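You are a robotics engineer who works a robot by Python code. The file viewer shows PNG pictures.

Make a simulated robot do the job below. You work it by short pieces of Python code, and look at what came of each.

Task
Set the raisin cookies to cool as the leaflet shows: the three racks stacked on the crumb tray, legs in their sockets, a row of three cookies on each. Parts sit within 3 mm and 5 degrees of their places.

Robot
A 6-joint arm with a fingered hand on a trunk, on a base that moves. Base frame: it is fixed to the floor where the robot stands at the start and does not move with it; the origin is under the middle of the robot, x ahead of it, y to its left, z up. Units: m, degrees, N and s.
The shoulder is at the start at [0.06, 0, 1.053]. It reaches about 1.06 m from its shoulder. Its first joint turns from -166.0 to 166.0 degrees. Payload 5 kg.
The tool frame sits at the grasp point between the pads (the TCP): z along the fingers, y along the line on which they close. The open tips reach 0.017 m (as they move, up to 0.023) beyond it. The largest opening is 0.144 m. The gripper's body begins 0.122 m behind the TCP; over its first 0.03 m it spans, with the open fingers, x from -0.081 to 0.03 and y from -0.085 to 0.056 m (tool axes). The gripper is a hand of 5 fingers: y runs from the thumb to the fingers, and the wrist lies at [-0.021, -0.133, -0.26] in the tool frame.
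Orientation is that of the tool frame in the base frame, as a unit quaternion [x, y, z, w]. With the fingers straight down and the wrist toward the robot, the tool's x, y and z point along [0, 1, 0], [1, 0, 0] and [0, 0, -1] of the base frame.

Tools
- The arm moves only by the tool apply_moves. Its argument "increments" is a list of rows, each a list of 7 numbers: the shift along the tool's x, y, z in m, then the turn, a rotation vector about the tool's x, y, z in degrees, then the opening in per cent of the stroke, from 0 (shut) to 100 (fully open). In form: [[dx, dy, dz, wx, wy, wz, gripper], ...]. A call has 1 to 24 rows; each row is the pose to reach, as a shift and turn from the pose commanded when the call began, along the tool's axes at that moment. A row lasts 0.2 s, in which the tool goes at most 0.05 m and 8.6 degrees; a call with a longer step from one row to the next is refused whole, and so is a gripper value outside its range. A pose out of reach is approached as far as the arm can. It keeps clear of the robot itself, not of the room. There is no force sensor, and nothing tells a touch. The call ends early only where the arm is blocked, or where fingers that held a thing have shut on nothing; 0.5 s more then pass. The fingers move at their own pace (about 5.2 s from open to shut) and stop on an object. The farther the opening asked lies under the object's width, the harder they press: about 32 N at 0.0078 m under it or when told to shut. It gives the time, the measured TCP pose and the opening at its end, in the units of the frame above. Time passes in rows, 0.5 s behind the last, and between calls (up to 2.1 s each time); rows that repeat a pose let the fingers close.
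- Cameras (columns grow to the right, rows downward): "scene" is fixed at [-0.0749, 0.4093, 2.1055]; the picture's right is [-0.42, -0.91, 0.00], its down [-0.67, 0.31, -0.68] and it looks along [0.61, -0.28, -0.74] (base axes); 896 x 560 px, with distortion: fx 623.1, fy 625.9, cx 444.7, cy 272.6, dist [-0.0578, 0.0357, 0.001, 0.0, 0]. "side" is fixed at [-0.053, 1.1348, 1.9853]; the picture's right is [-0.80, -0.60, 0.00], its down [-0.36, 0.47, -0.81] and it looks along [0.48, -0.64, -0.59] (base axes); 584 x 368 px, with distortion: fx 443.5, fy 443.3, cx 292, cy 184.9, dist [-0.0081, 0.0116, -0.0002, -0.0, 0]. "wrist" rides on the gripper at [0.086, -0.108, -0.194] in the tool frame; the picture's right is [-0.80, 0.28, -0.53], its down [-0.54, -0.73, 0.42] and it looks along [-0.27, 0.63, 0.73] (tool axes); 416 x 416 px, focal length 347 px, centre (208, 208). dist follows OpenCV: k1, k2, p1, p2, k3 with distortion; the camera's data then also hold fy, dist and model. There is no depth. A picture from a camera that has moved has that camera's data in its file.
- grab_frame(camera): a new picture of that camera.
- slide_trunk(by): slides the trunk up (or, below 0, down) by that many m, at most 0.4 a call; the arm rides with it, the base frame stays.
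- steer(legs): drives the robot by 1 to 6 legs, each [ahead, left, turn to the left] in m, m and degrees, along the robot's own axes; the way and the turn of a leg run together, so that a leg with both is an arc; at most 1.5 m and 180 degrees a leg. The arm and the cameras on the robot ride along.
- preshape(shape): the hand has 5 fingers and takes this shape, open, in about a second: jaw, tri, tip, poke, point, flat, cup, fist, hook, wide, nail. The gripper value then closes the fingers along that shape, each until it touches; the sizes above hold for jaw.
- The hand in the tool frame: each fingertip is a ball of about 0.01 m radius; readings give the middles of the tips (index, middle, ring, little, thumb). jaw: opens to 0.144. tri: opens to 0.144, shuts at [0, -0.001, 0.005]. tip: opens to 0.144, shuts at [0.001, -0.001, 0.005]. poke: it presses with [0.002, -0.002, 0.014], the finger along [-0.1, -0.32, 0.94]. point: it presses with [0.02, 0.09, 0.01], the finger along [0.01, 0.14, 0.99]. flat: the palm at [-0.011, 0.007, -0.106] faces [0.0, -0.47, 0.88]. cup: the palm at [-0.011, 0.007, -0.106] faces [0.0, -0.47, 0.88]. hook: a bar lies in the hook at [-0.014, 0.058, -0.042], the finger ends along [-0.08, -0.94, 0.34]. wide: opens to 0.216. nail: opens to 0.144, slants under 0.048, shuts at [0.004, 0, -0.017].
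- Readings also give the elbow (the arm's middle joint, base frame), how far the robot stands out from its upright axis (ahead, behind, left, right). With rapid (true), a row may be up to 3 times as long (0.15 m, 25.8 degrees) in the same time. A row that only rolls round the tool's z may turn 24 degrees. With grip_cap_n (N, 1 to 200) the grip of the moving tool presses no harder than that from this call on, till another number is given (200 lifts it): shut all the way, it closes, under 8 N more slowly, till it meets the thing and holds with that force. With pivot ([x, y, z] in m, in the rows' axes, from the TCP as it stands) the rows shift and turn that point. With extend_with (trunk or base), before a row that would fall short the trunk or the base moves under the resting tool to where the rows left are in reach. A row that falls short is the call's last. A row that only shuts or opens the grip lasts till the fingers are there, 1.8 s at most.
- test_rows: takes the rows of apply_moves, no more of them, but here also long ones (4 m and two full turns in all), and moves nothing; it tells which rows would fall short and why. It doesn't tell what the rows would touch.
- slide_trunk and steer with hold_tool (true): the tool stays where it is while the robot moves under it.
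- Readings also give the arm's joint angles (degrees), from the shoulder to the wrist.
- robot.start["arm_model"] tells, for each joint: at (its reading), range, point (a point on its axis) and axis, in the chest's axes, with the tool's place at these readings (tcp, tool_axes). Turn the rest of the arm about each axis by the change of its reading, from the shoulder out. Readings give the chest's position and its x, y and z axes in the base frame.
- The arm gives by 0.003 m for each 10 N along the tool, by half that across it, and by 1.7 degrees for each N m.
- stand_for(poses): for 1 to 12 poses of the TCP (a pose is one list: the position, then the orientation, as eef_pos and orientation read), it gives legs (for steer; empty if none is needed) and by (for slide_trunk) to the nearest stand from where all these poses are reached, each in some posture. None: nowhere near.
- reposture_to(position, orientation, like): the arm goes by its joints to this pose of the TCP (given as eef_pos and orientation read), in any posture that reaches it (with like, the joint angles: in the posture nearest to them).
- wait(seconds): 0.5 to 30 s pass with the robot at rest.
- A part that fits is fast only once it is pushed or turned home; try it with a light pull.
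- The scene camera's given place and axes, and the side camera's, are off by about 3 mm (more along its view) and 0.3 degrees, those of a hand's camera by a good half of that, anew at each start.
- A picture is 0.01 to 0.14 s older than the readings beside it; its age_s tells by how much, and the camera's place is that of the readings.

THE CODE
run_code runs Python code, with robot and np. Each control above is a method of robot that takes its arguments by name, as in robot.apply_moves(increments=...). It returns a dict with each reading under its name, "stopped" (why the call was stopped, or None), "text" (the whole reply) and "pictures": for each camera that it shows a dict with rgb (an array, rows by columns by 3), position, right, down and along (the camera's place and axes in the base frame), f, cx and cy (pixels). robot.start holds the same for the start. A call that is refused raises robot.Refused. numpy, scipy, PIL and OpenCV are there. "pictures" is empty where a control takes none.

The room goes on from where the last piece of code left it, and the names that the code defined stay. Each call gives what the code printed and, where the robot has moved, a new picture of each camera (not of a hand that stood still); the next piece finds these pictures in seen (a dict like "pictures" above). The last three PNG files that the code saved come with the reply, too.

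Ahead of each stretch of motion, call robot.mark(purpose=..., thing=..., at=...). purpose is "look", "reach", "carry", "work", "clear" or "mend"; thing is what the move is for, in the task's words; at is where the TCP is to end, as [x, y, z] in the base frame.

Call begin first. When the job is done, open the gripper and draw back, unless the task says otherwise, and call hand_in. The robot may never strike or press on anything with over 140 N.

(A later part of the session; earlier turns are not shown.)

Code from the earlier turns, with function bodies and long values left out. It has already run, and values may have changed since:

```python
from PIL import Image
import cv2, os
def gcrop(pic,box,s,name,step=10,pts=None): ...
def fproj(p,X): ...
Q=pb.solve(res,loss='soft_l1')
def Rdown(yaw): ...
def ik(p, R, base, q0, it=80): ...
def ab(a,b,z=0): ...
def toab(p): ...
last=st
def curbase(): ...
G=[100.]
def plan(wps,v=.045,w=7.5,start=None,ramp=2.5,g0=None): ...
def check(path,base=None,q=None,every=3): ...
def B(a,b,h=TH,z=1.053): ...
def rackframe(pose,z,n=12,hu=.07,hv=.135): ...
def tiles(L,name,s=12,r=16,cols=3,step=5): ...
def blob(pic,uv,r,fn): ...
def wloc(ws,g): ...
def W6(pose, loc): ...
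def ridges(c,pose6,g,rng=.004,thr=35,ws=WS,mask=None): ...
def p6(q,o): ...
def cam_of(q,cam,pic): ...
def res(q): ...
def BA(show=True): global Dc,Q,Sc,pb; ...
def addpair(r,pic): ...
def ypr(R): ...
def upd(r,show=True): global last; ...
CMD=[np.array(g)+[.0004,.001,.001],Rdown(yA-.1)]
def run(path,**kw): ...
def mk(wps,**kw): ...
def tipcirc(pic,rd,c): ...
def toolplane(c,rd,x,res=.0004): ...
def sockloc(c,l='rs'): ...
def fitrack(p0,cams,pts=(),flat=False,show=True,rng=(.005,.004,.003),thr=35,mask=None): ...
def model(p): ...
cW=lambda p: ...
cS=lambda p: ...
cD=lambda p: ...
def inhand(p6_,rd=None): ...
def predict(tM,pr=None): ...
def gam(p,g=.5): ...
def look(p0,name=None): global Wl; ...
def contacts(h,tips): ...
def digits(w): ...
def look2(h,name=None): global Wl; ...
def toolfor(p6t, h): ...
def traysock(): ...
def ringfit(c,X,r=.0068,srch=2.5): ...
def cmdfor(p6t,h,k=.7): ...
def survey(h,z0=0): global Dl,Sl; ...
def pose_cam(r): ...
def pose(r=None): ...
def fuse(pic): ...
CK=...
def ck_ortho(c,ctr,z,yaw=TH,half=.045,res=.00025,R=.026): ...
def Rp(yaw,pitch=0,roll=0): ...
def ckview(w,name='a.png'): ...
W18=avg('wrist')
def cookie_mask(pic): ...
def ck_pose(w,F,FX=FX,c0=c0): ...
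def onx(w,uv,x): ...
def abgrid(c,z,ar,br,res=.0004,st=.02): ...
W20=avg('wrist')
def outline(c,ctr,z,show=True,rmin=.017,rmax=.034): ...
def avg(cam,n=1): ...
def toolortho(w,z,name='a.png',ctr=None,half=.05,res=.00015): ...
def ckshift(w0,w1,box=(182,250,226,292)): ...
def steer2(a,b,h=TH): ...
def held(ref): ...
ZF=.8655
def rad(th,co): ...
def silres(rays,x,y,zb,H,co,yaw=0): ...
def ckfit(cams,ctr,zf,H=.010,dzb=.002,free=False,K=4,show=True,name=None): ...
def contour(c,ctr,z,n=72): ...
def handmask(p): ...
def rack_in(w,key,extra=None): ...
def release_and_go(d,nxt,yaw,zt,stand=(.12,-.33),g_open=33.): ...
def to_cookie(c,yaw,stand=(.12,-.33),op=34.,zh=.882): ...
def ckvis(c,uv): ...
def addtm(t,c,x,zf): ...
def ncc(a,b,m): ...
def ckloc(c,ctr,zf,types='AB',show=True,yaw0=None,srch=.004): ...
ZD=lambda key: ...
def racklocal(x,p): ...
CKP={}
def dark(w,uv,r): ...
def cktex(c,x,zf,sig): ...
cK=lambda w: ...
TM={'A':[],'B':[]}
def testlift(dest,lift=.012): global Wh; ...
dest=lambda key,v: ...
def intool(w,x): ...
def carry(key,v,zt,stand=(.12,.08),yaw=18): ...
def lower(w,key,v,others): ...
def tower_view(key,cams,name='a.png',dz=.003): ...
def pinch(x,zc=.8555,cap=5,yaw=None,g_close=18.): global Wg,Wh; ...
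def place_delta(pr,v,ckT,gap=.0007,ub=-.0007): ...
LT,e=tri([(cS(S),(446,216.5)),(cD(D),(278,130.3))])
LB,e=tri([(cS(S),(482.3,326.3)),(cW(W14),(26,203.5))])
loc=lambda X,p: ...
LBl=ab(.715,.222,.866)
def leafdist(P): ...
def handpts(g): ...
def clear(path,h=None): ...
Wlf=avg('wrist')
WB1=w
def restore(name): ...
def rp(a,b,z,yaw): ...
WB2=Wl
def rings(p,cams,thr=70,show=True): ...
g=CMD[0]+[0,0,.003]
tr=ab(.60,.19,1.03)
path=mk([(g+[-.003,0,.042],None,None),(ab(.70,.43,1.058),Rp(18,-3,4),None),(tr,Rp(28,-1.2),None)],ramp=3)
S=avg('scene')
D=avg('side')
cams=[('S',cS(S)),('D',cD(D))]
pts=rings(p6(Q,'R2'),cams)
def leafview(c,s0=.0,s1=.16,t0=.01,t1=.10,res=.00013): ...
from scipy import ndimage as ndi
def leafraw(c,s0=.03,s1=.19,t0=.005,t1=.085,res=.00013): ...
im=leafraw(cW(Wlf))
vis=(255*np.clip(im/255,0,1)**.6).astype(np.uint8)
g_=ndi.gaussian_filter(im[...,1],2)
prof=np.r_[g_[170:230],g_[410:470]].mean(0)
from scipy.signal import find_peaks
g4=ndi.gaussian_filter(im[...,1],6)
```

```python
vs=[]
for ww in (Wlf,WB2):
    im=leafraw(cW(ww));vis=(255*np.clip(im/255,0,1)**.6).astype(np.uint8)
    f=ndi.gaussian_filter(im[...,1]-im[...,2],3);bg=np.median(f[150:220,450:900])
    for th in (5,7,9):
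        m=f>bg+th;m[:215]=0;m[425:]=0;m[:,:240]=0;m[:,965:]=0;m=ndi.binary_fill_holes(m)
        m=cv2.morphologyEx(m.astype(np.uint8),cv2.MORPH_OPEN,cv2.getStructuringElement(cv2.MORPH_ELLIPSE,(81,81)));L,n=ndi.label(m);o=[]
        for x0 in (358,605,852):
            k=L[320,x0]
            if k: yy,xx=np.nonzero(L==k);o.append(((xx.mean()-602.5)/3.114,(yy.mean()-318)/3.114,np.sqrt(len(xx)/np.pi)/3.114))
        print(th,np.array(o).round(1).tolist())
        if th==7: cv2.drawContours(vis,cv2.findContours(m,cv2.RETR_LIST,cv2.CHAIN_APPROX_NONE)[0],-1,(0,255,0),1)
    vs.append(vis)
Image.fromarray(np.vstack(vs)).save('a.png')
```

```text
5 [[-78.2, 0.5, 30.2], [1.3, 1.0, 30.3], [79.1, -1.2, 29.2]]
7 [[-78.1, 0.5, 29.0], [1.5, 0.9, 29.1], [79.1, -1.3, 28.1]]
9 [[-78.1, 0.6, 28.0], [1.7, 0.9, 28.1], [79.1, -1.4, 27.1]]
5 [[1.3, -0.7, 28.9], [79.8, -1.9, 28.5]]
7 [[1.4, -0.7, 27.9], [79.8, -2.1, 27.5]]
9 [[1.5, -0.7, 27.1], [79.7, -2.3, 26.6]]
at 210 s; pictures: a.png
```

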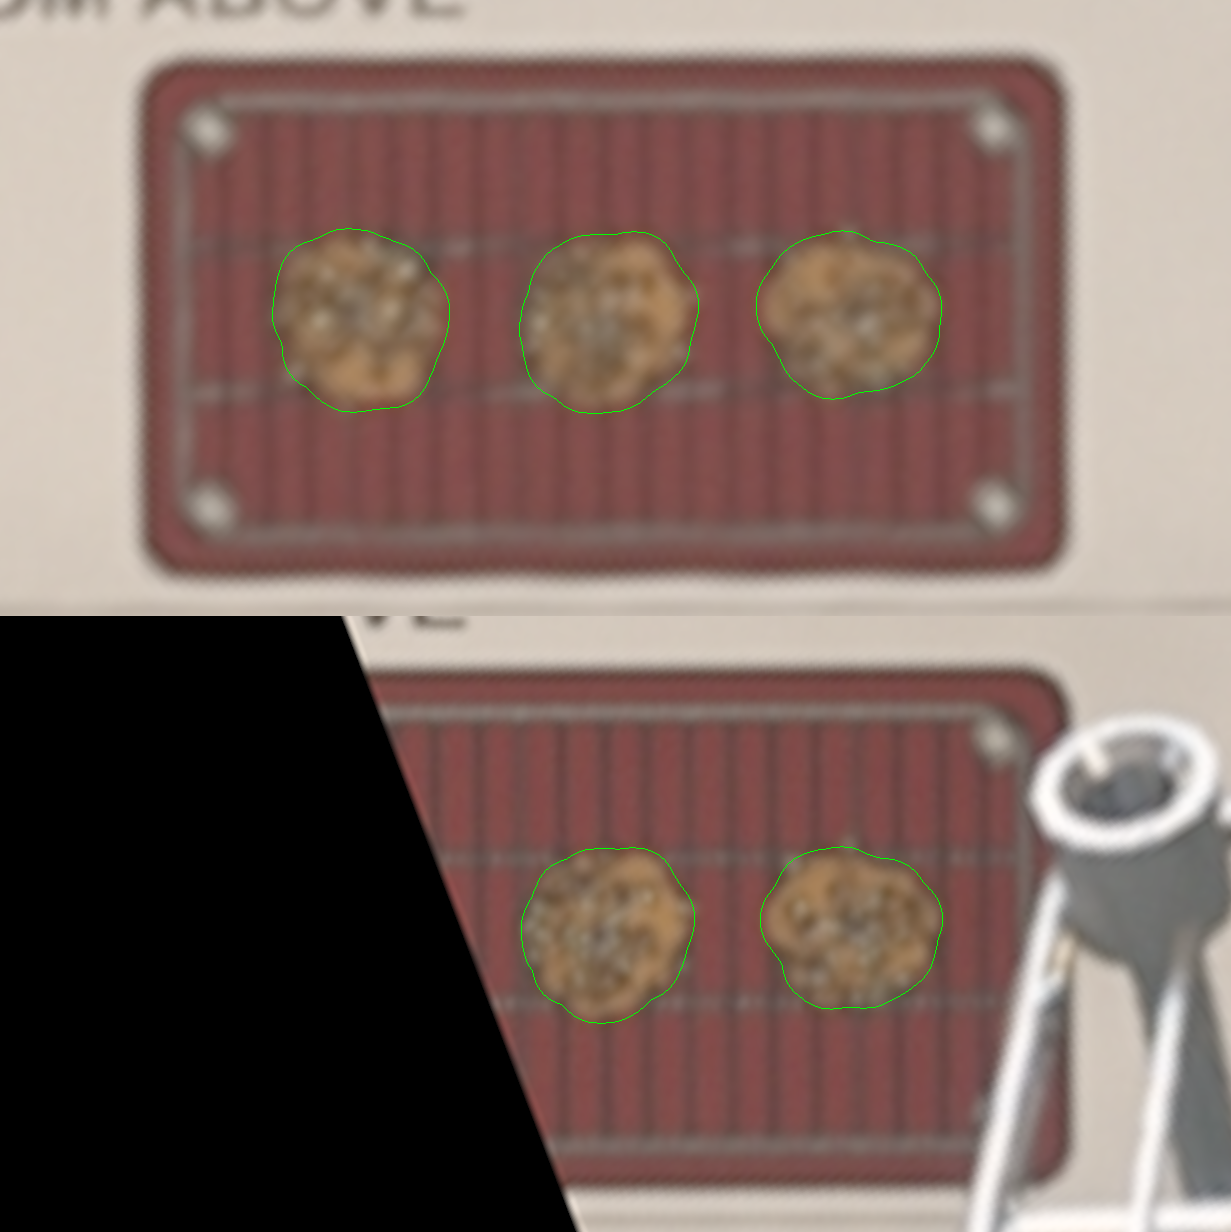

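```python
VS=.0786
def to_cookie(c,yaw,stand=(.12,-.33),op=34.,zh=.882,shape=None):
    R_=Rp(yaw,-1.2);h=np.r_[c[:2],zh]-R_[:,0]*.0028-[.0005,.0005,0]
    robot.mark(purpose='reach',thing='raisin cookie',at=[float(h[0]),float(h[1]),.858])
    if stand: steer2(*stand)
    if shape: upd(robot.preshape(shape=shape));G[0]=100.
    s=toab(CMD[0]);e=toab(h);m=s+(e-s)*.72;m[2]=.955
    y0=ypr(CMD[1])[0]
    path=mk([(ab(*m),Rp(y0+(yaw-y0)*.72,-1.2),op),(h,R_,op)],g0=op,w=6.5);check(path,every=20);run(path);print(last['fingertips'][::4])
    return avg('wrist')
def widths(w,x,a0,a1):
    xx=ckfit([cW(w),cS(S),cD(D)],x,ZF,name='a.png')
    print([(a,float((rad(np.radians([a,a+180]),xx[4:]).sum()*1e3).round(1))) for a in range(a0,a1+1,10)]);return xx
for st in (-.4,-.45,-.5): print(st,ik(ab(.795,-.799,.856),Rp(38,-1.2),B(.10,st),[40,40,0,70,10,80,-120]))
```

```text
-0.4 (array([  42.7871,   55.9039,    0.    ,   54.4661,   20.6815,   73.8136, -109.2199]), np.float64(3.13831913161019e-06))
-0.45 (array([  39.6948,   49.1599,    0.    ,   66.4323,   25.0649,   66.738 , -108.4913]), np.float64(2.386740770207748e-07))
-0.5 (array([  36.2981,   43.8153,    0.    ,   75.741 ,   28.9672,   60.7625, -107.355 ]), np.float64(5.39931663777619e-06))
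at 210 s; pictures: none, as the robot has not moved
```

```python
c0=ab(.795,-.798)
w=to_cookie(c0,38,stand=(.10,-.44),shape='nail')
t,x=ckloc(cW(w),c0,ZF);ckloc(cW(w),c0,ZF,'A');ckloc(cW(w),c0,ZF,'B')
p,R=pose();print('off',(x[:2]-(p+R[:,0]*.0028)[:2])*1e3)
xx=widths(w,x,0,80)
```

```text
t 213.2 stop None pos [ 0.6879 -0.2463  1.0291] read-pos [ 0.6  0.5 -0.7] ypr [28.62 -1.28  0.01] w 0.1726 q [ -2. -13.   0. 125.  10.  37. -40.] base [0.1723, -0.4176, 9.2]
t 214.1 stop None pos [ 0.688  -0.2468  1.0294] read-pos [ 0.6  0.5 -0.7] ypr [28.54 -1.37 -0.05] w 0.1442 q [ -2. -13.   0. 125.  10.  37. -40.] base [0.1723, -0.4176, 9.2]
0 [ 0.644 -0.373  1.028] [  0. -12.   0. 124.  13.  38. -45.] dq 6 e 0.0
12 [ 0.796 -0.801  0.882] [  40.   50.    0.   62.   22.   71. -107.] dq 3 e 0.0
t 217.7 stop None pos [ 0.9169 -0.6584  0.8818] read-pos [-0.3  0.3 -0.4] ypr [37.65 -1.3   0.42] w 0.0492 q [  40.   49.    0.   62.   22.   71. -107.] base [0.1723, -0.4176, 9.2]
miss mm [-0.1  0.1 -0.2] deg [ 0.39  0.18 -0.34]
[[0.0024, 0.0345, -0.0151], [0.0026, -0.0353, -0.0165]]
cookie B ncc 0.91 [ 0.9173 -0.6584] yaw -55.2
cookie A ncc 0.82 [ 0.918  -0.6585] yaw 127.1
cookie B ncc 0.91 [ 0.9173 -0.6584] yaw -55.2
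off [ 2.1744 -2.1512]
ck [ 0.9179 -0.6599] zb,H,R [ 2.  10.  25.2] co [-2.1 -1.4  0.6 -0.8 -0.5 -1.  -0.1 -0.3] n [41, 47, 27] med 0.86
[(0, 45.0), (10, 43.3), (20, 43.1), (30, 44.6), (40, 47.2), (50, 50.0), (60, 52.3), (70, 53.6), (80, 53.8)]
at 218 s; pictures: scene, wrist, side, a.png
```

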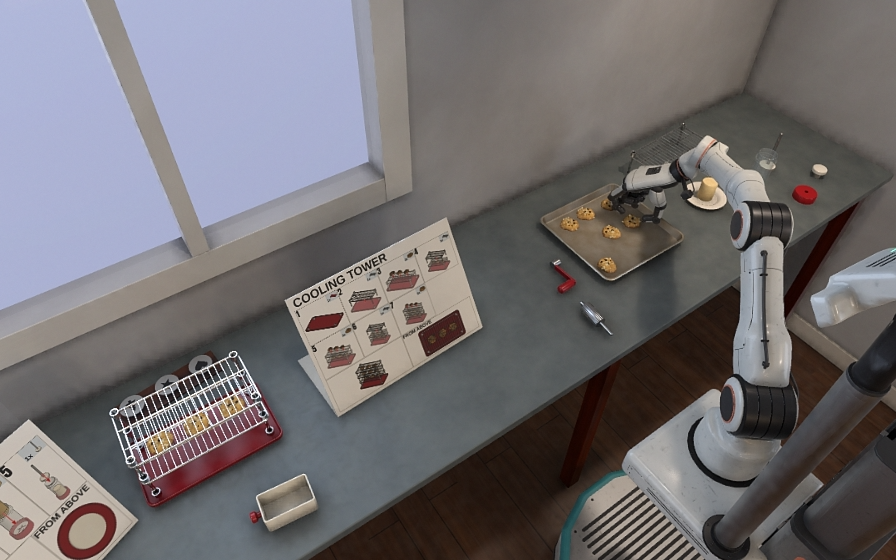

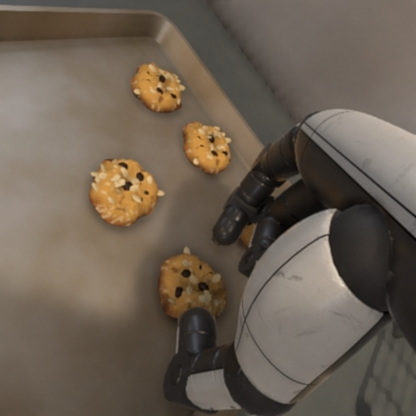

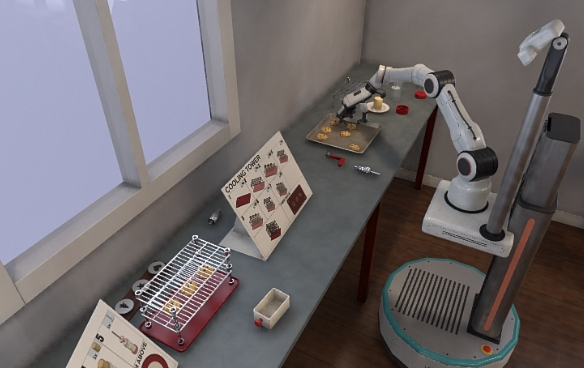

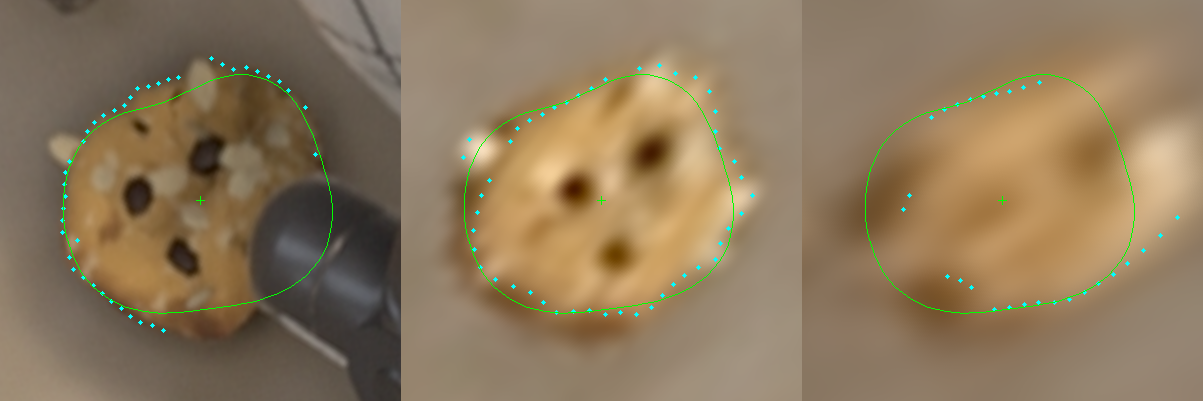

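```python
W40=w
for k in ('W22','W26'):
    ww=globals()[k];p_,R_=pose(ww['rd']);t_,x_=ckloc(cW(ww),p_+R_[:,0]*.003,ZF,'B',srch=.006);print(k,ypr(R_)[0]-np.degrees(x_[2]));intool(ww,x_)
ims=[]
for k,ww,c_ in ((8,W18,ab(.72,-.704)),(8,W20,ab(.72,-.704)),(6,W40,x),(5,W40,ab(*CK[5])),(1,W40,ab(*CK[1])),(2,W40,ab(*CK[2]))):
    t_,x_=ckloc(cW(ww),c_,ZF);print(k,toab([*x_[:2],0]))
    ims.append(ck_ortho(dict(cW(ww),rgb=gam(ww,.7)),x_,ZF+.002,0,.04,.0002,.0001))
Image.fromarray(np.vstack([np.hstack(ims[:3]),np.hstack(ims[3:])])).save('a.png')
```

```text
cookie B ncc 0.95 [ 0.8298 -0.5753] yaw -37.4
W22 -260.69083546125955
in tool [ 1.8  0.1 -6.5]
cookie B ncc 0.97 [ 0.8338 -0.5659] yaw -35.5
W26 -262.66035237780557
in tool [ 4.5 -0.6 -7.7]
cookie B ncc 0.41 [ 0.8244 -0.573 ] yaw -112.7
8 [ 0.7185 -0.7012  0.    ]
cookie B ncc 0.52 [ 0.8218 -0.5775] yaw -121.7
8 [ 0.7152 -0.7052  0.    ]
cookie B ncc 0.91 [ 0.9173 -0.6584] yaw -55.2
6 [ 0.7961 -0.8007  0.    ]
cookie A ncc 0.89 [ 0.9035 -0.5753] yaw 30.7
5 [ 0.7962 -0.7166  0.    ]
cookie A ncc 0.77 [ 0.9823 -0.4843] yaw -115.3
1 [ 0.8889 -0.6398  0.    ]
cookie A ncc 0.74 [ 1.0013 -0.5526] yaw -99.2
2 [ 0.8964 -0.7103  0.    ]
at 218 s; pictures: a.png
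```

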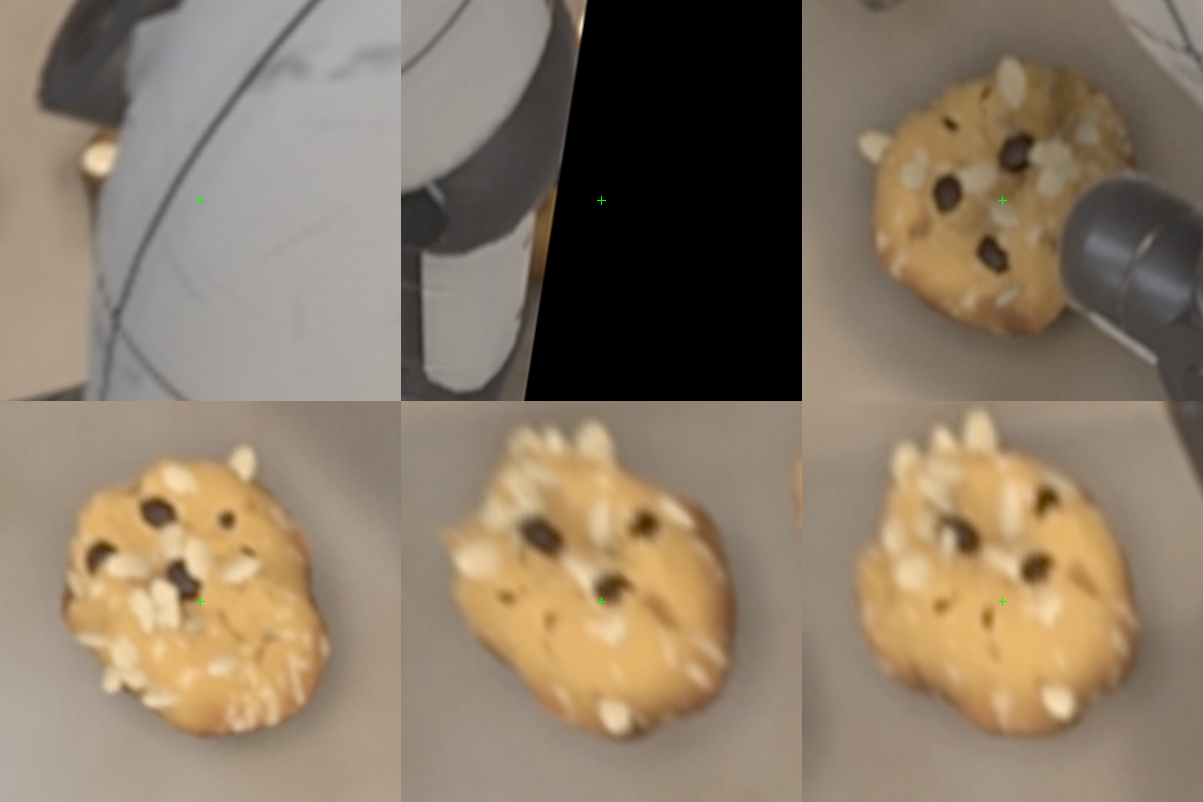

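```python
p,R=pose();pinch(x[:2]-R[:2,0]*.0006,zc=.855)
tg,xg=ckloc(cW(Wg),x,ZF,t,yaw0=x[2]);ckT=intool(Wg,xg)
gcrop(gam(Wg,.75),(110,150,330,416),4,'b.png')
if abs(ckT[0]-.003)<.0022 and .037<last['grip_width']<.045: dd=testlift(dest('R2',VS))
```

```text
t 220.2 stop None pos [ 0.9197 -0.662   0.8578] read-pos [ 0.4  0.3 -0. ] ypr [38.16 -1.43  0.2 ] w 0.0401 q [  41.   52.    0.   62.   23.   70. -109.] base [0.1723, -0.4176, 9.2]
miss mm [ 0.7 -0.2  2.8] deg [ 0.3  -0.06  0.16]
tips z [0.8757 0.8742] [[0.0028, 0.0292, -0.0171], [0.0027, -0.0313, -0.0172]]
cookie B ncc 0.94 [ 0.9165 -0.6583] yaw -55.4
in tool [ 4.9 -0.1 -7.4]
t 221.4 stop None pos [ 0.9181 -0.6611  0.8661] read-pos [ 0.3  0.1 -0.7] ypr [38.11 -1.26  0.37] w 0.0386 q [  41.   51.    0.   62.   23.   71. -108.] base [0.1723, -0.4176, 9.2]
miss mm [-0.9  0.7 -0.9] deg [0.33 0.18 0.12]
shift px [-1.17  0.8 ] rot -0.4 cc 0.981
at 221 s; pictures: scene, wrist, side, b.png, a.png
```

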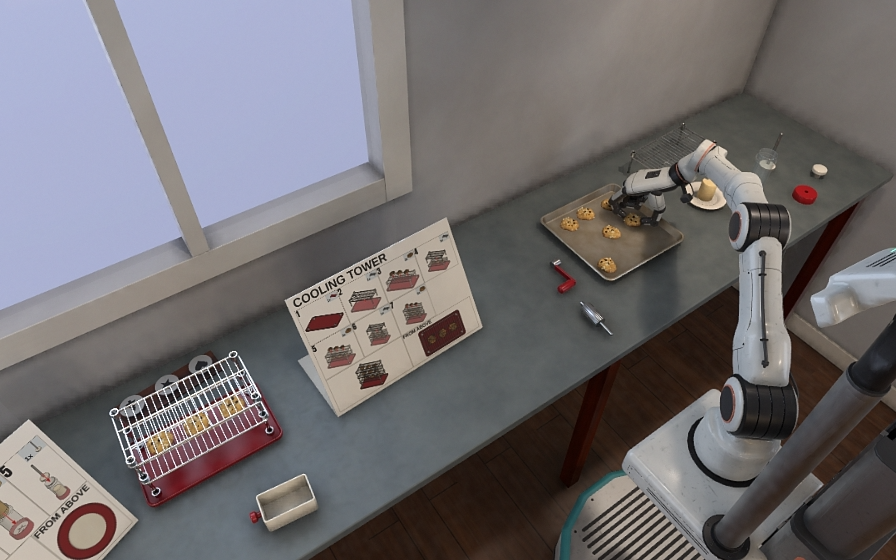

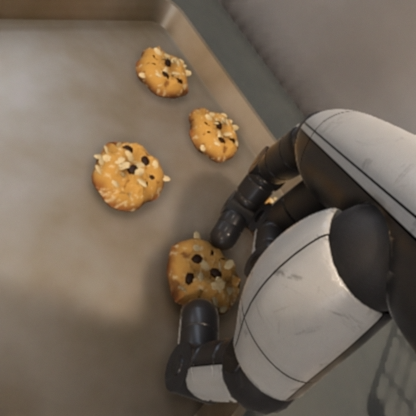

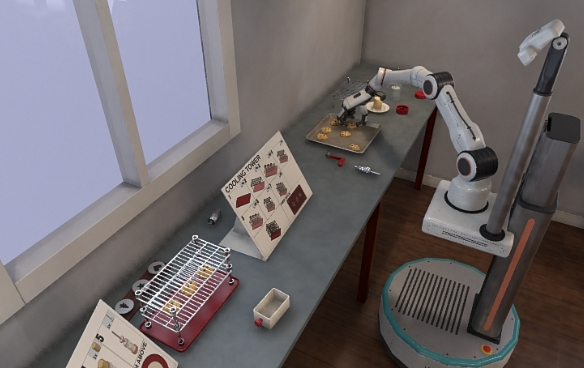

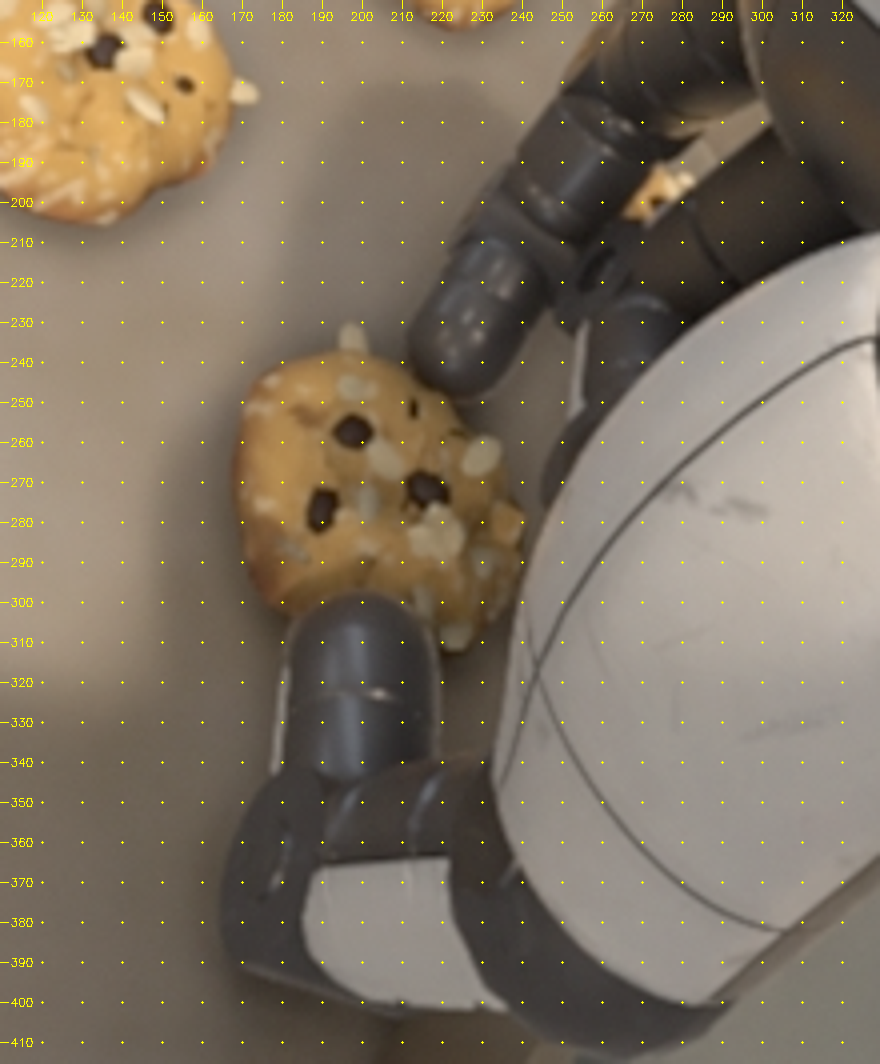

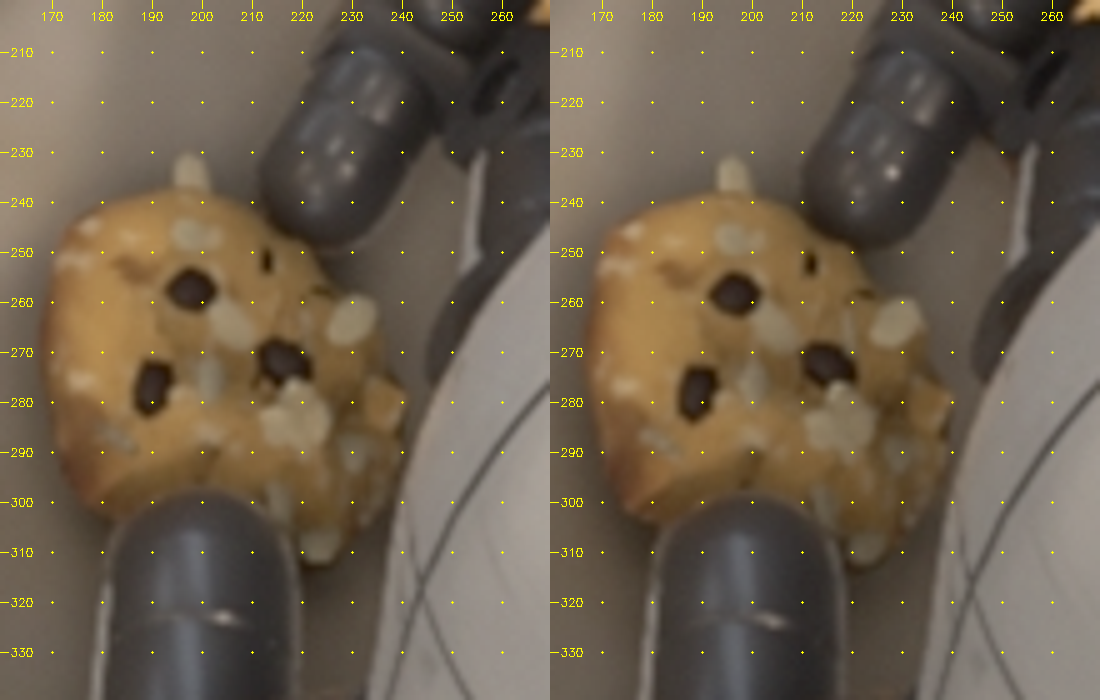

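```python
def carry(key,v,zt,stand=(.10,.12),yaw=18,ztr=None):
    ztr=ztr or max(.975,zt-.05)
    s=toab(CMD[0]);y0=ypr(CMD[1])[0];ba,bb=toab([*curbase()[:2],0])[:2]
    e=np.array([ba+.54,min(bb+.10,-.21),ztr]);m=s+(e-s)*.35;m[2]=.962
    path=mk([(CMD[0]+[0,0,.035],None,None),(ab(*m),Rp(y0+(yaw-y0)*.35,-1.2),None),(ab(*e),Rp(yaw,-1.2),None)],v=.042,w=6,ramp=3)
    check(path,every=30);run(path);held(Wh)
    steer2(*stand);held(Wh)
    tg=dest(key,v)-Rp(yaw)@[ckT[0],ckT[1],0]+[-.0008,-.0002,.016];s=toab(CMD[0]);e=toab(tg)
    path=mk([(ab(.69,max(min(e[1]-.04,.44),s[1]+.03),zt),None,None),(tg,Rp(yaw,-1.2),None)],v=.042,ramp=3)
    check(path,every=30);run(path);return held(Wh)
ckT=ckT+[.0004,-.0004,0]
w=carry('R2',VS,1.045)
pr=rack_in(w,'R2',[]);gcrop(w,(0,60,330,416),3,'a.png',step=20,pts=fproj(cW(w),model(pr)));
```

```text
0 [ 0.797 -0.804  0.88 ] [  40.   50.    0.   61.   22.   71. -107.] dq 1 e 0.0
15 [ 0.64  -0.339  0.995] [-10. -11.   0. 129.  -9.  28.  -5.] dq 5 e 0.0
t 225.8 stop None pos [ 0.6865 -0.2278  0.9943] read-pos [ 0.3 -1.1 -0.4] ypr [17.91 -1.13  0.2 ] w 0.0386 q [ -9. -12.   0. 129.  -8.  28.  -6.] base [0.1723, -0.4176, 9.2]
miss mm [-0.5  1.1 -0.7] deg [ 0.17  0.13 -0.09]
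shift px [0.76 0.33] rot -0.4 cc 0.952
t 229.1 stop None pos [0.5903 0.3263 0.9951] read-pos [ 0.   0.1 -0.2] ypr [18.45 -1.1   0.17] w 0.0385 q [ -9. -12.   0. 129.  -8.  28.  -6.] base [0.0798, 0.1355, 9.9]
shift px [-0.41  0.32] rot -0.9 cc 0.807
0 [0.638 0.236 1.   ] [-11. -11.   0. 128. -11.  29.  -2.] dq 4 e 0.0
12 [0.823 0.555 1.017] [-36.  38.   0.  62. -38.  56.  24.] dq 3 e 0.0
t 232.6 stop None pos [0.7201 0.6832 1.0174] read-pos [-0.4  0.5 -0.2] ypr [18.13 -1.25  0.07] w 0.0389 q [-36.  38.   0.  62. -38.  55.  24.] base [0.0798, 0.1355, 9.9]
miss mm [0.1 0.1 0.6] deg [ 0.08 -0.03  0.13]
shift px [0.46 0.4 ] rot 0.7 cc 0.891
ring fl 146 [-0.7  1.3]
ring nl 123 [-1.6  2. ]
pose [0.7295 0.6101 0.9413] deg [9.   0.01 0.03] n [31] med 0.44 pts [4.2 0.4 0.2 0.5] sd [0.0002 0.0001 0.0008 0.0002 0.0008 0.0013]
at 233 s; pictures: scene, wrist, side, a.png
```

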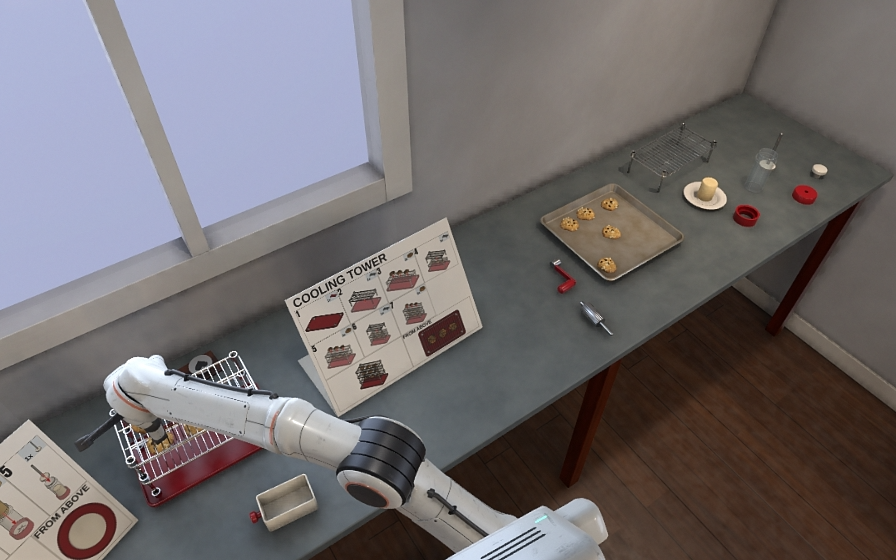

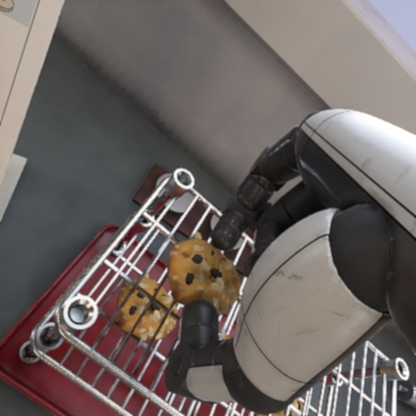

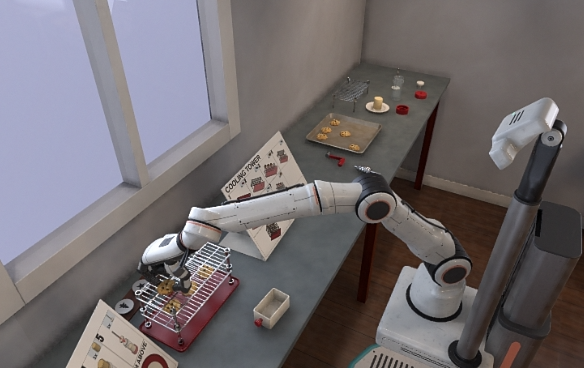

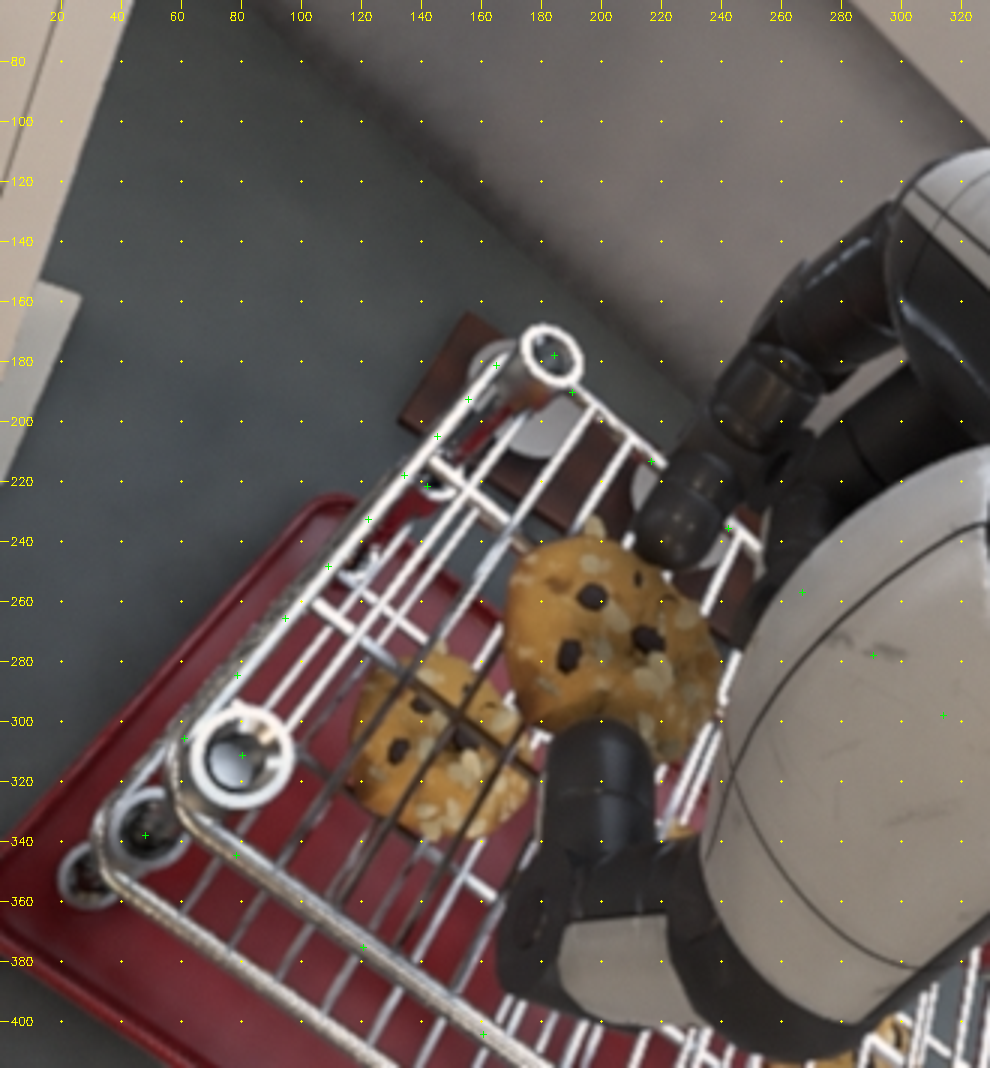

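```python
def place_delta(pr,v,ckT,gap=.0005,ub=-.0002):
    p,R=pose();now=p+R@ckT;want=W6(pr,[ub,v,Q['g'][2]+gap])[0];d=want-now;print('delta mm',(d*1e3).round(1),'miss',((p-CMD[0])*1e3).round(1));return d
def direct(w2,pr,t):
    p,R=pose();tt,xx=ckloc(cW(w2),p+R@ckT,(p+R@ckT)[2],t);print('direct',racklocal(xx,pr))
def lower(w,key,v,others):
    pr=rack_in(w,key,others)
    d=place_delta(pr,v,ckT);g=CMD[0]+d+.3*(pose()[0]-CMD[0]-[.0002,.0002,.0006])
    run(mk([(g+[0,0,.007],None,None),(g,None,None)],v=.008))
    w2=held(Wh);pr=rack_in(w2,key,others);return place_delta(pr,v,ckT),w2,pr
d,w2,pr=lower(w,'R2',VS,[]);direct(w2,pr,t)
```

```text
ring fl 146 [-0.7  1.3]
ring nl 123 [-1.6  2. ]
pose [0.7295 0.6101 0.9413] deg [9.   0.01 0.03] n [31] med 0.44 pts [4.2 0.4 0.2 0.5] sd [0.0002 0.0001 0.0008 0.0002 0.0008 0.0013]
delta mm [ -0.8  -0.4 -16.4] miss [0.1 0.1 0.6]
t 233.9 stop None pos [0.7201 0.6832 1.0017] read-pos [-0.3 -0.4 -0.7] ypr [18.16 -1.24  0.07] w 0.0392 q [-36.  38.   0.  64. -38.  53.  26.] base [0.0798, 0.1355, 9.9]
miss mm [0.9 0.5 1.2] deg [ 0.08 -0.02  0.16]
shift px [0.38 0.57] rot -0.1 cc 0.913
ring fl 154 [-1.1  0.6]
ring nl 142 [-1.5  0.8]
pose [0.7294 0.6104 0.9411] deg [9.16 0.   0.45] n [28] med 0.16 pts [ 0.3  5.7 -0.2  6.8] sd [0.0003 0.0001 0.0011 0.0002 0.0009 0.0025]
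delta mm [-0.6 -0.  -0.8] miss [0.9 0.5 1.2]
cookie B ncc 0.88 [0.7175 0.6875] yaw -75.4
direct [ 0.5 78. ]
at 234 s; pictures: scene, wrist, side
```

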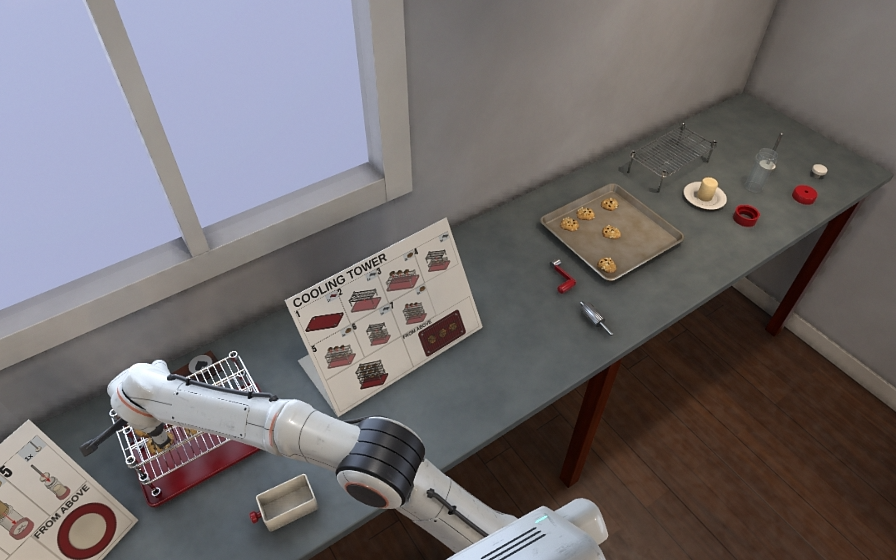

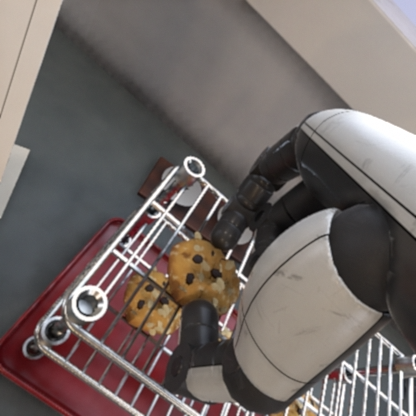

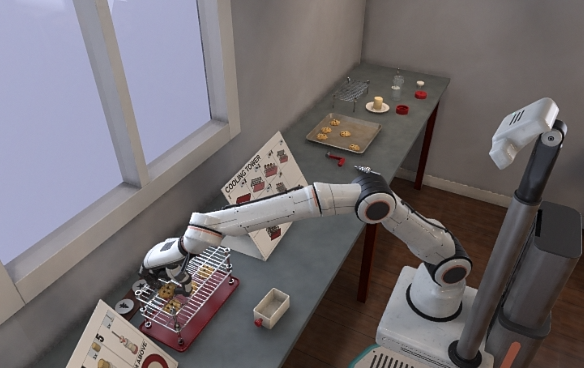

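```python
def release_and_go(d,yaw,zt,g_open=33.,ztr=None):
    g=CMD[0]+d;R_=CMD[1];ba,bb=toab([*curbase()[:2],0])[:2]
    tr=ab(ba+.535,bb+.06,ztr or max(.975,zt-.04))
    robot.mark(purpose='clear',thing='raisin cookie',at=tr.tolist())
    y0=ypr(R_)[0];ym=np.clip(y0+(yaw-y0)*.4,-10,30)
    path=([(g,R_,G[0])] if np.linalg.norm(d)>.0005 else [])+[(g,R_,g_open)]*2
    p2=plan([(g+[0,0,.03],None,None),(ab(.70,min(toab(g)[1]-.03,.43),zt),None,None),(tr,Rp(ym,-1.2),None)],start=(g,R_),g0=g_open,ramp=3)
    check(p2,every=30);run(path+p2)
def verify(key,vs):
    global S,D
    S=avg('scene');D=avg('side')
    for v in vs:
        t,x=ckloc(cS(S),dest(key,v),ZD(key),''.join(TM.keys()));print(v,racklocal(x,Q[key]))
    tower_view(key,[cS(S),cD(D)])
release_and_go(d*[.6,1,1]+[0,.0003,0],-62,1.045)
verify('R2',[VS])
for st in (-.3,-.35,-.4,-.45):
    q=np.array(last['joint angles'],float);p0=ab(.635,st+.06,1.0);p1=ab(.796,-.717,.856)
    for s in np.linspace(0,1,15): q,e=ik(p0+(p1-p0)*s,Rp(-10-54*s,-1.2),B(.10,st),q)
    print(st,q.round(0),e)
```

```text
0 [0.822 0.555 1.014] [-36.  38.   0.  63. -38.  55.  24.] dq 2 e 0.0
12 [0.634 0.182 1.005] [-14. -12.   0. 128. -46.  42.  47.] dq 1 e 0.0
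t 239.0 stop None pos [0.5955 0.284  1.0042] read-pos [-0.   0.4 -0.2] ypr [-9.91 -1.52  0.06] w 0.0449 q [-14. -12.   0. 128. -47.  42.  47.] base [0.0798, 0.1355, 9.9]
miss mm [ 0.3 -0.1 -0.8] deg [ 0.   -0.33  0.09]
cookie B ncc 0.87 [0.7202 0.6885] yaw -74.9
0.0786 [ 1.6 78.7]
-0.3 [ 27.  43.   0.  77. -56.  47.  64.] 1.422472150142849e-05
-0.35 [ 23.  40.   0.  82. -59.  48.  70.] 8.898468439626565e-06
-0.4 [ 18.  37.   0.  87. -61.  50.  75.] 5.940843709191521e-06
-0.45 [ 14.  35.   0.  90. -63.  52.  79.] 4.1199565667061076e-06
at 239 s; pictures: scene, wrist, side, a.png
```

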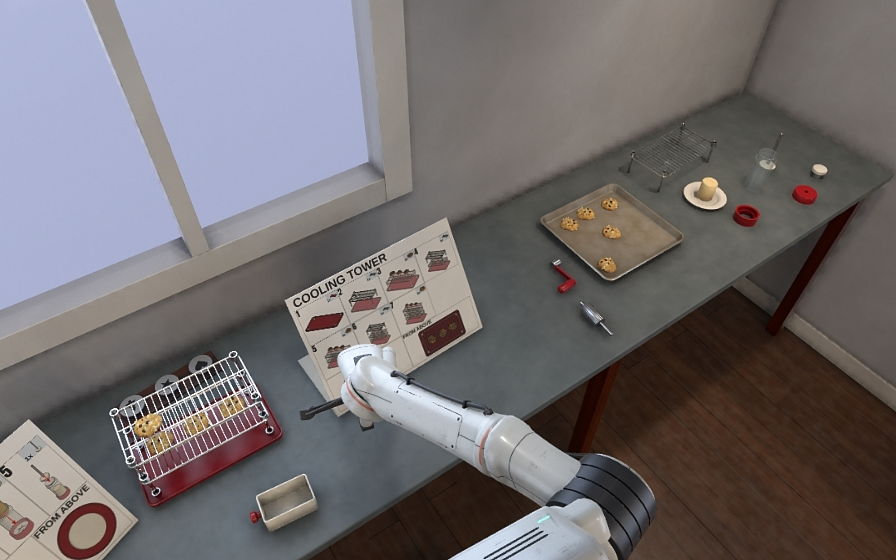

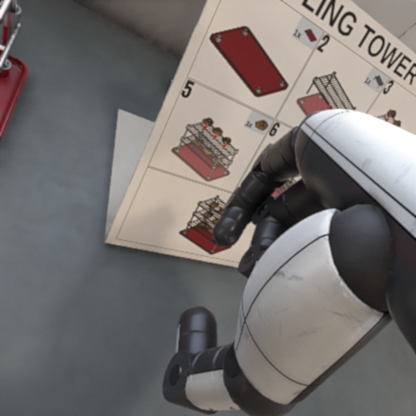

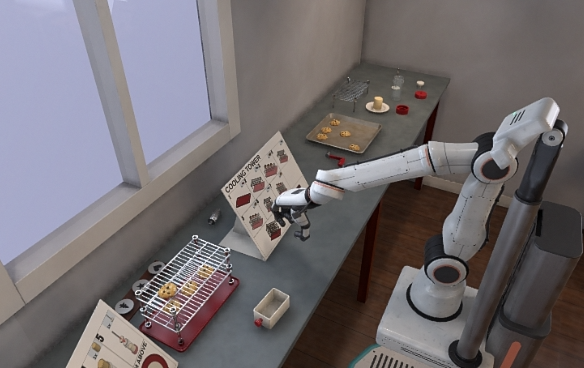

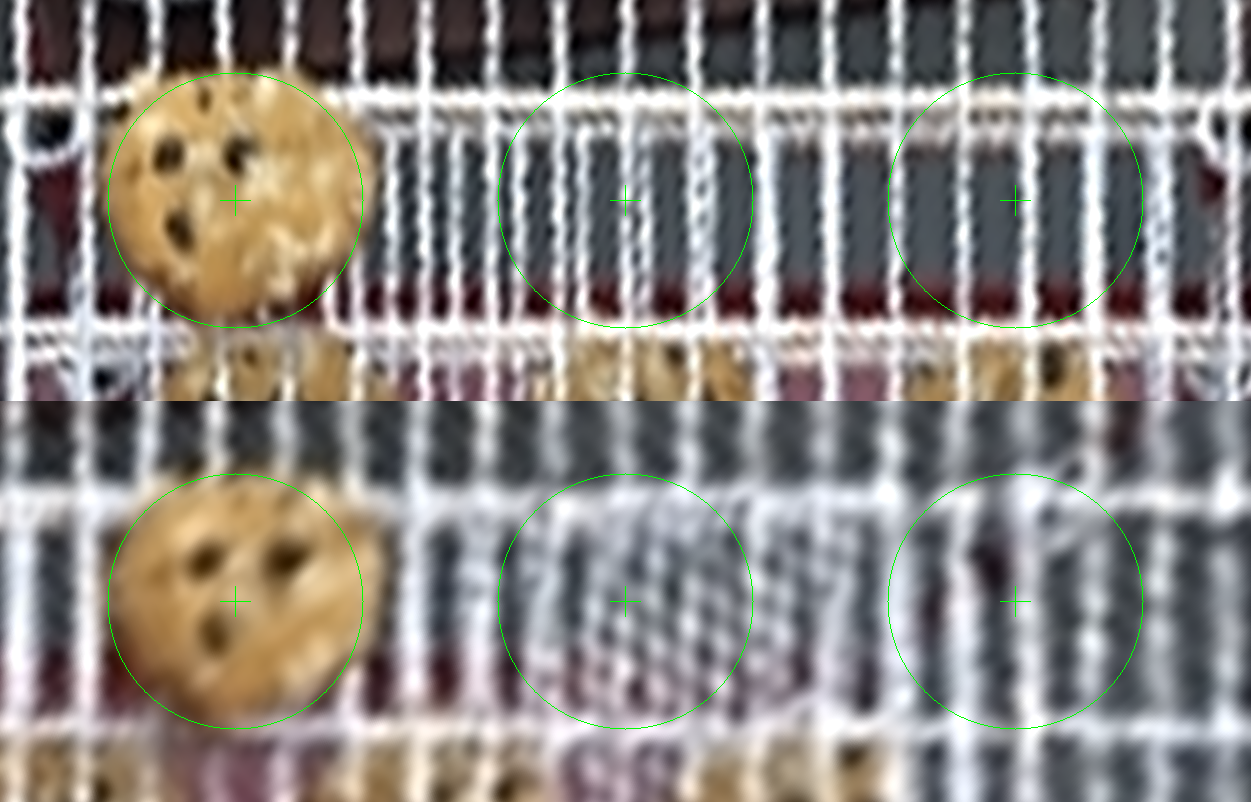

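```python
c0=ab(.7962,-.7166)
w=to_cookie(c0,-66,stand=(.10,-.33));W41=w
t,x=ckloc(cW(w),c0,ZF,'A')
p,R=pose();print('off',(x[:2]-(p+R[:,0]*.0028)[:2])*1e3)
xx=ckfit([cW(w),cW(W40),cW(Wh)],x,ZF,name='a.png');print([(a,float((rad(np.radians([a,a+180]),xx[4:]).sum()*1e3).round(1))) for a in range(-100,-30,10)])
```

```text
t 241.8 stop None pos [ 0.6737 -0.1654  1.0059] read-pos [-0.1 -0.3  0.3] ypr [-10.18  -1.49   0.16] w 0.0449 q [-14. -13.   0. 128. -46.  42.  47.] base [0.1544, -0.3142, 9.5]
0 [ 0.643 -0.291  1.006] [-12. -12.   0. 128. -47.  42.  47.] dq 2 e 0.0
12 [ 0.793 -0.718  0.882] [ 24.  39.   0.  80. -58.  51.  66.] dq 2 e 0.0
t 245.4 stop None pos [ 0.8997 -0.5772  0.8818] read-pos [-0.5 -0.2  0.1] ypr [-66.    -1.19   0.21] w 0.0492 q [ 24.  38.   0.  80. -58.  51.  66.] base [0.1544, -0.3142, 9.5]
miss mm [-0.8 -0.2 -0.2] deg [ 0.09 -0.18  0.  ]
[[0.0022, 0.0345, -0.0149], [0.0018, -0.036, -0.0173]]
cookie A ncc 0.81 [ 0.9039 -0.5749] yaw 33.2
off [1.6493 1.2023]
ck [ 0.9032 -0.5745] zb,H,R [ 2. 10. 26.] co [ 0.8  1.9  0.6 -0.9 -0.  -0.  -0.1  0.4] n [52, 67, 65] med 0.82
[(-100, 51.9), (-90, 50.5), (-80, 49.3), (-70, 48.4), (-60, 48.0), (-50, 48.1), (-40, 48.6)]
at 245 s; pictures: scene, wrist, side, a.png
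```

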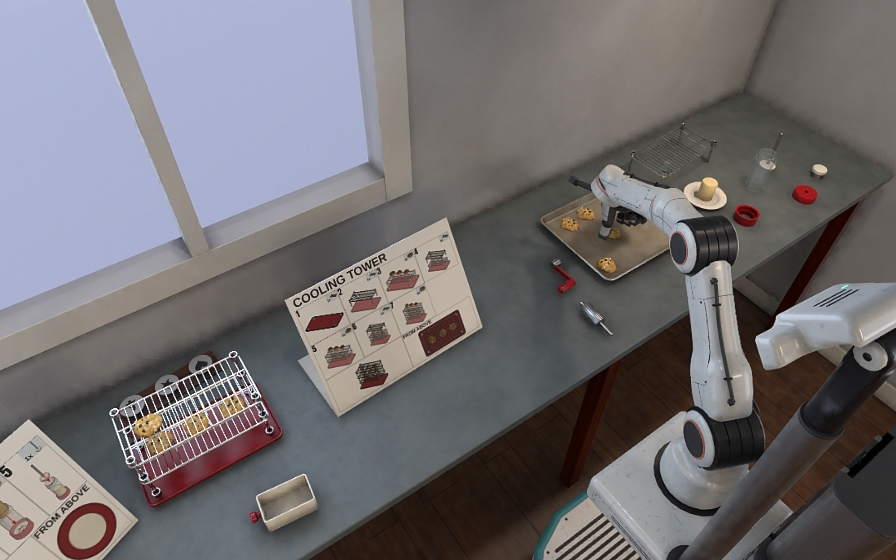

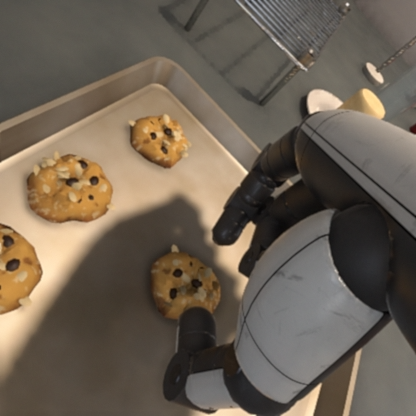

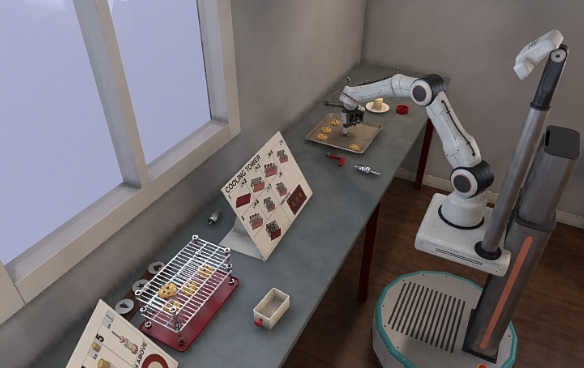

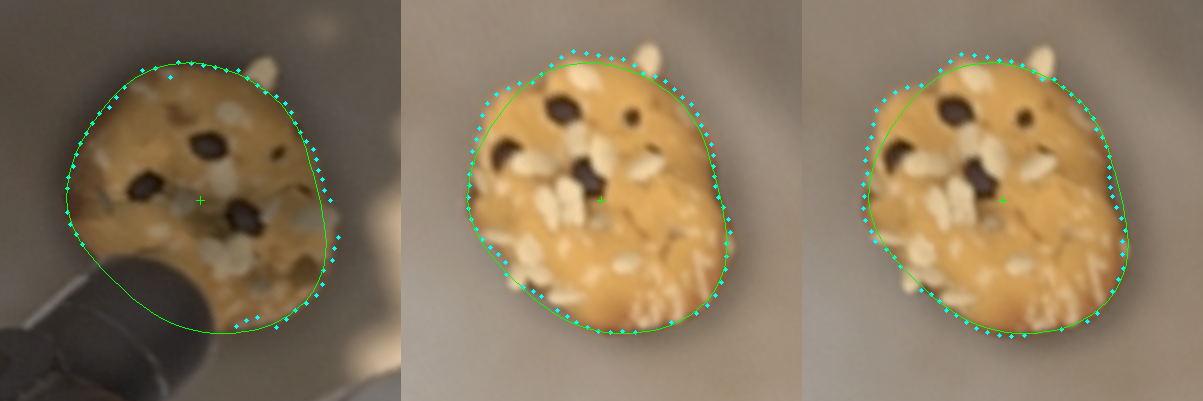

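```python
t,x=ckloc(cW(w),c0,ZF,'B')
pinch(x[:2]-R[:2,0]*.0004,zc=.855,yaw=-58)
tg,xg=ckloc(cW(Wg),x,ZF,t,yaw0=x[2]);ckT=intool(Wg,xg);W42=Wg
gcrop(gam(Wg,.75),(110,150,330,416),4,'b.png')
if abs(ckT[0]-.0035)<.002 and .037<last['grip_width']<.045: dd=testlift(dest('R2',0))
```

```text
cookie B ncc 0.81 [ 0.9039 -0.5743] yaw -149.3
t 247.9 stop None pos [ 0.9021 -0.578   0.8573] read-pos [ 0.2 -0.2  0.4] ypr [-58.17  -1.34  -0.02] w 0.0399 q [ 25.  39.   0.  84. -56.  42.  64.] base [0.1544, -0.3142, 9.5]
miss mm [ 1.1 -1.5  2.3] deg [-0.13 -0.05 -0.17]
tips z [0.8741 0.8742] [[0.0033, 0.0291, -0.0161], [0.0036, -0.0315, -0.0176]]
cookie B ncc 0.81 [ 0.9053 -0.5748] yaw -150.4
in tool [ 4.3 -0.8 -7.9]
t 249.1 stop None pos [ 0.9011 -0.5762  0.8662] read-pos [-1.3  0.1 -0.7] ypr [-58.24  -0.99  -0.24] w 0.0388 q [ 25.  38.   0.  83. -55.  43.  62.] base [0.1544, -0.3142, 9.5]
miss mm [ 0.1  0.3 -0.8] deg [ 0.05  0.32 -0.25]
shift px [-0.03  0.44] rot -1.3 cc 0.988
at 249 s; pictures: scene, wrist, side, b.png, a.png
```

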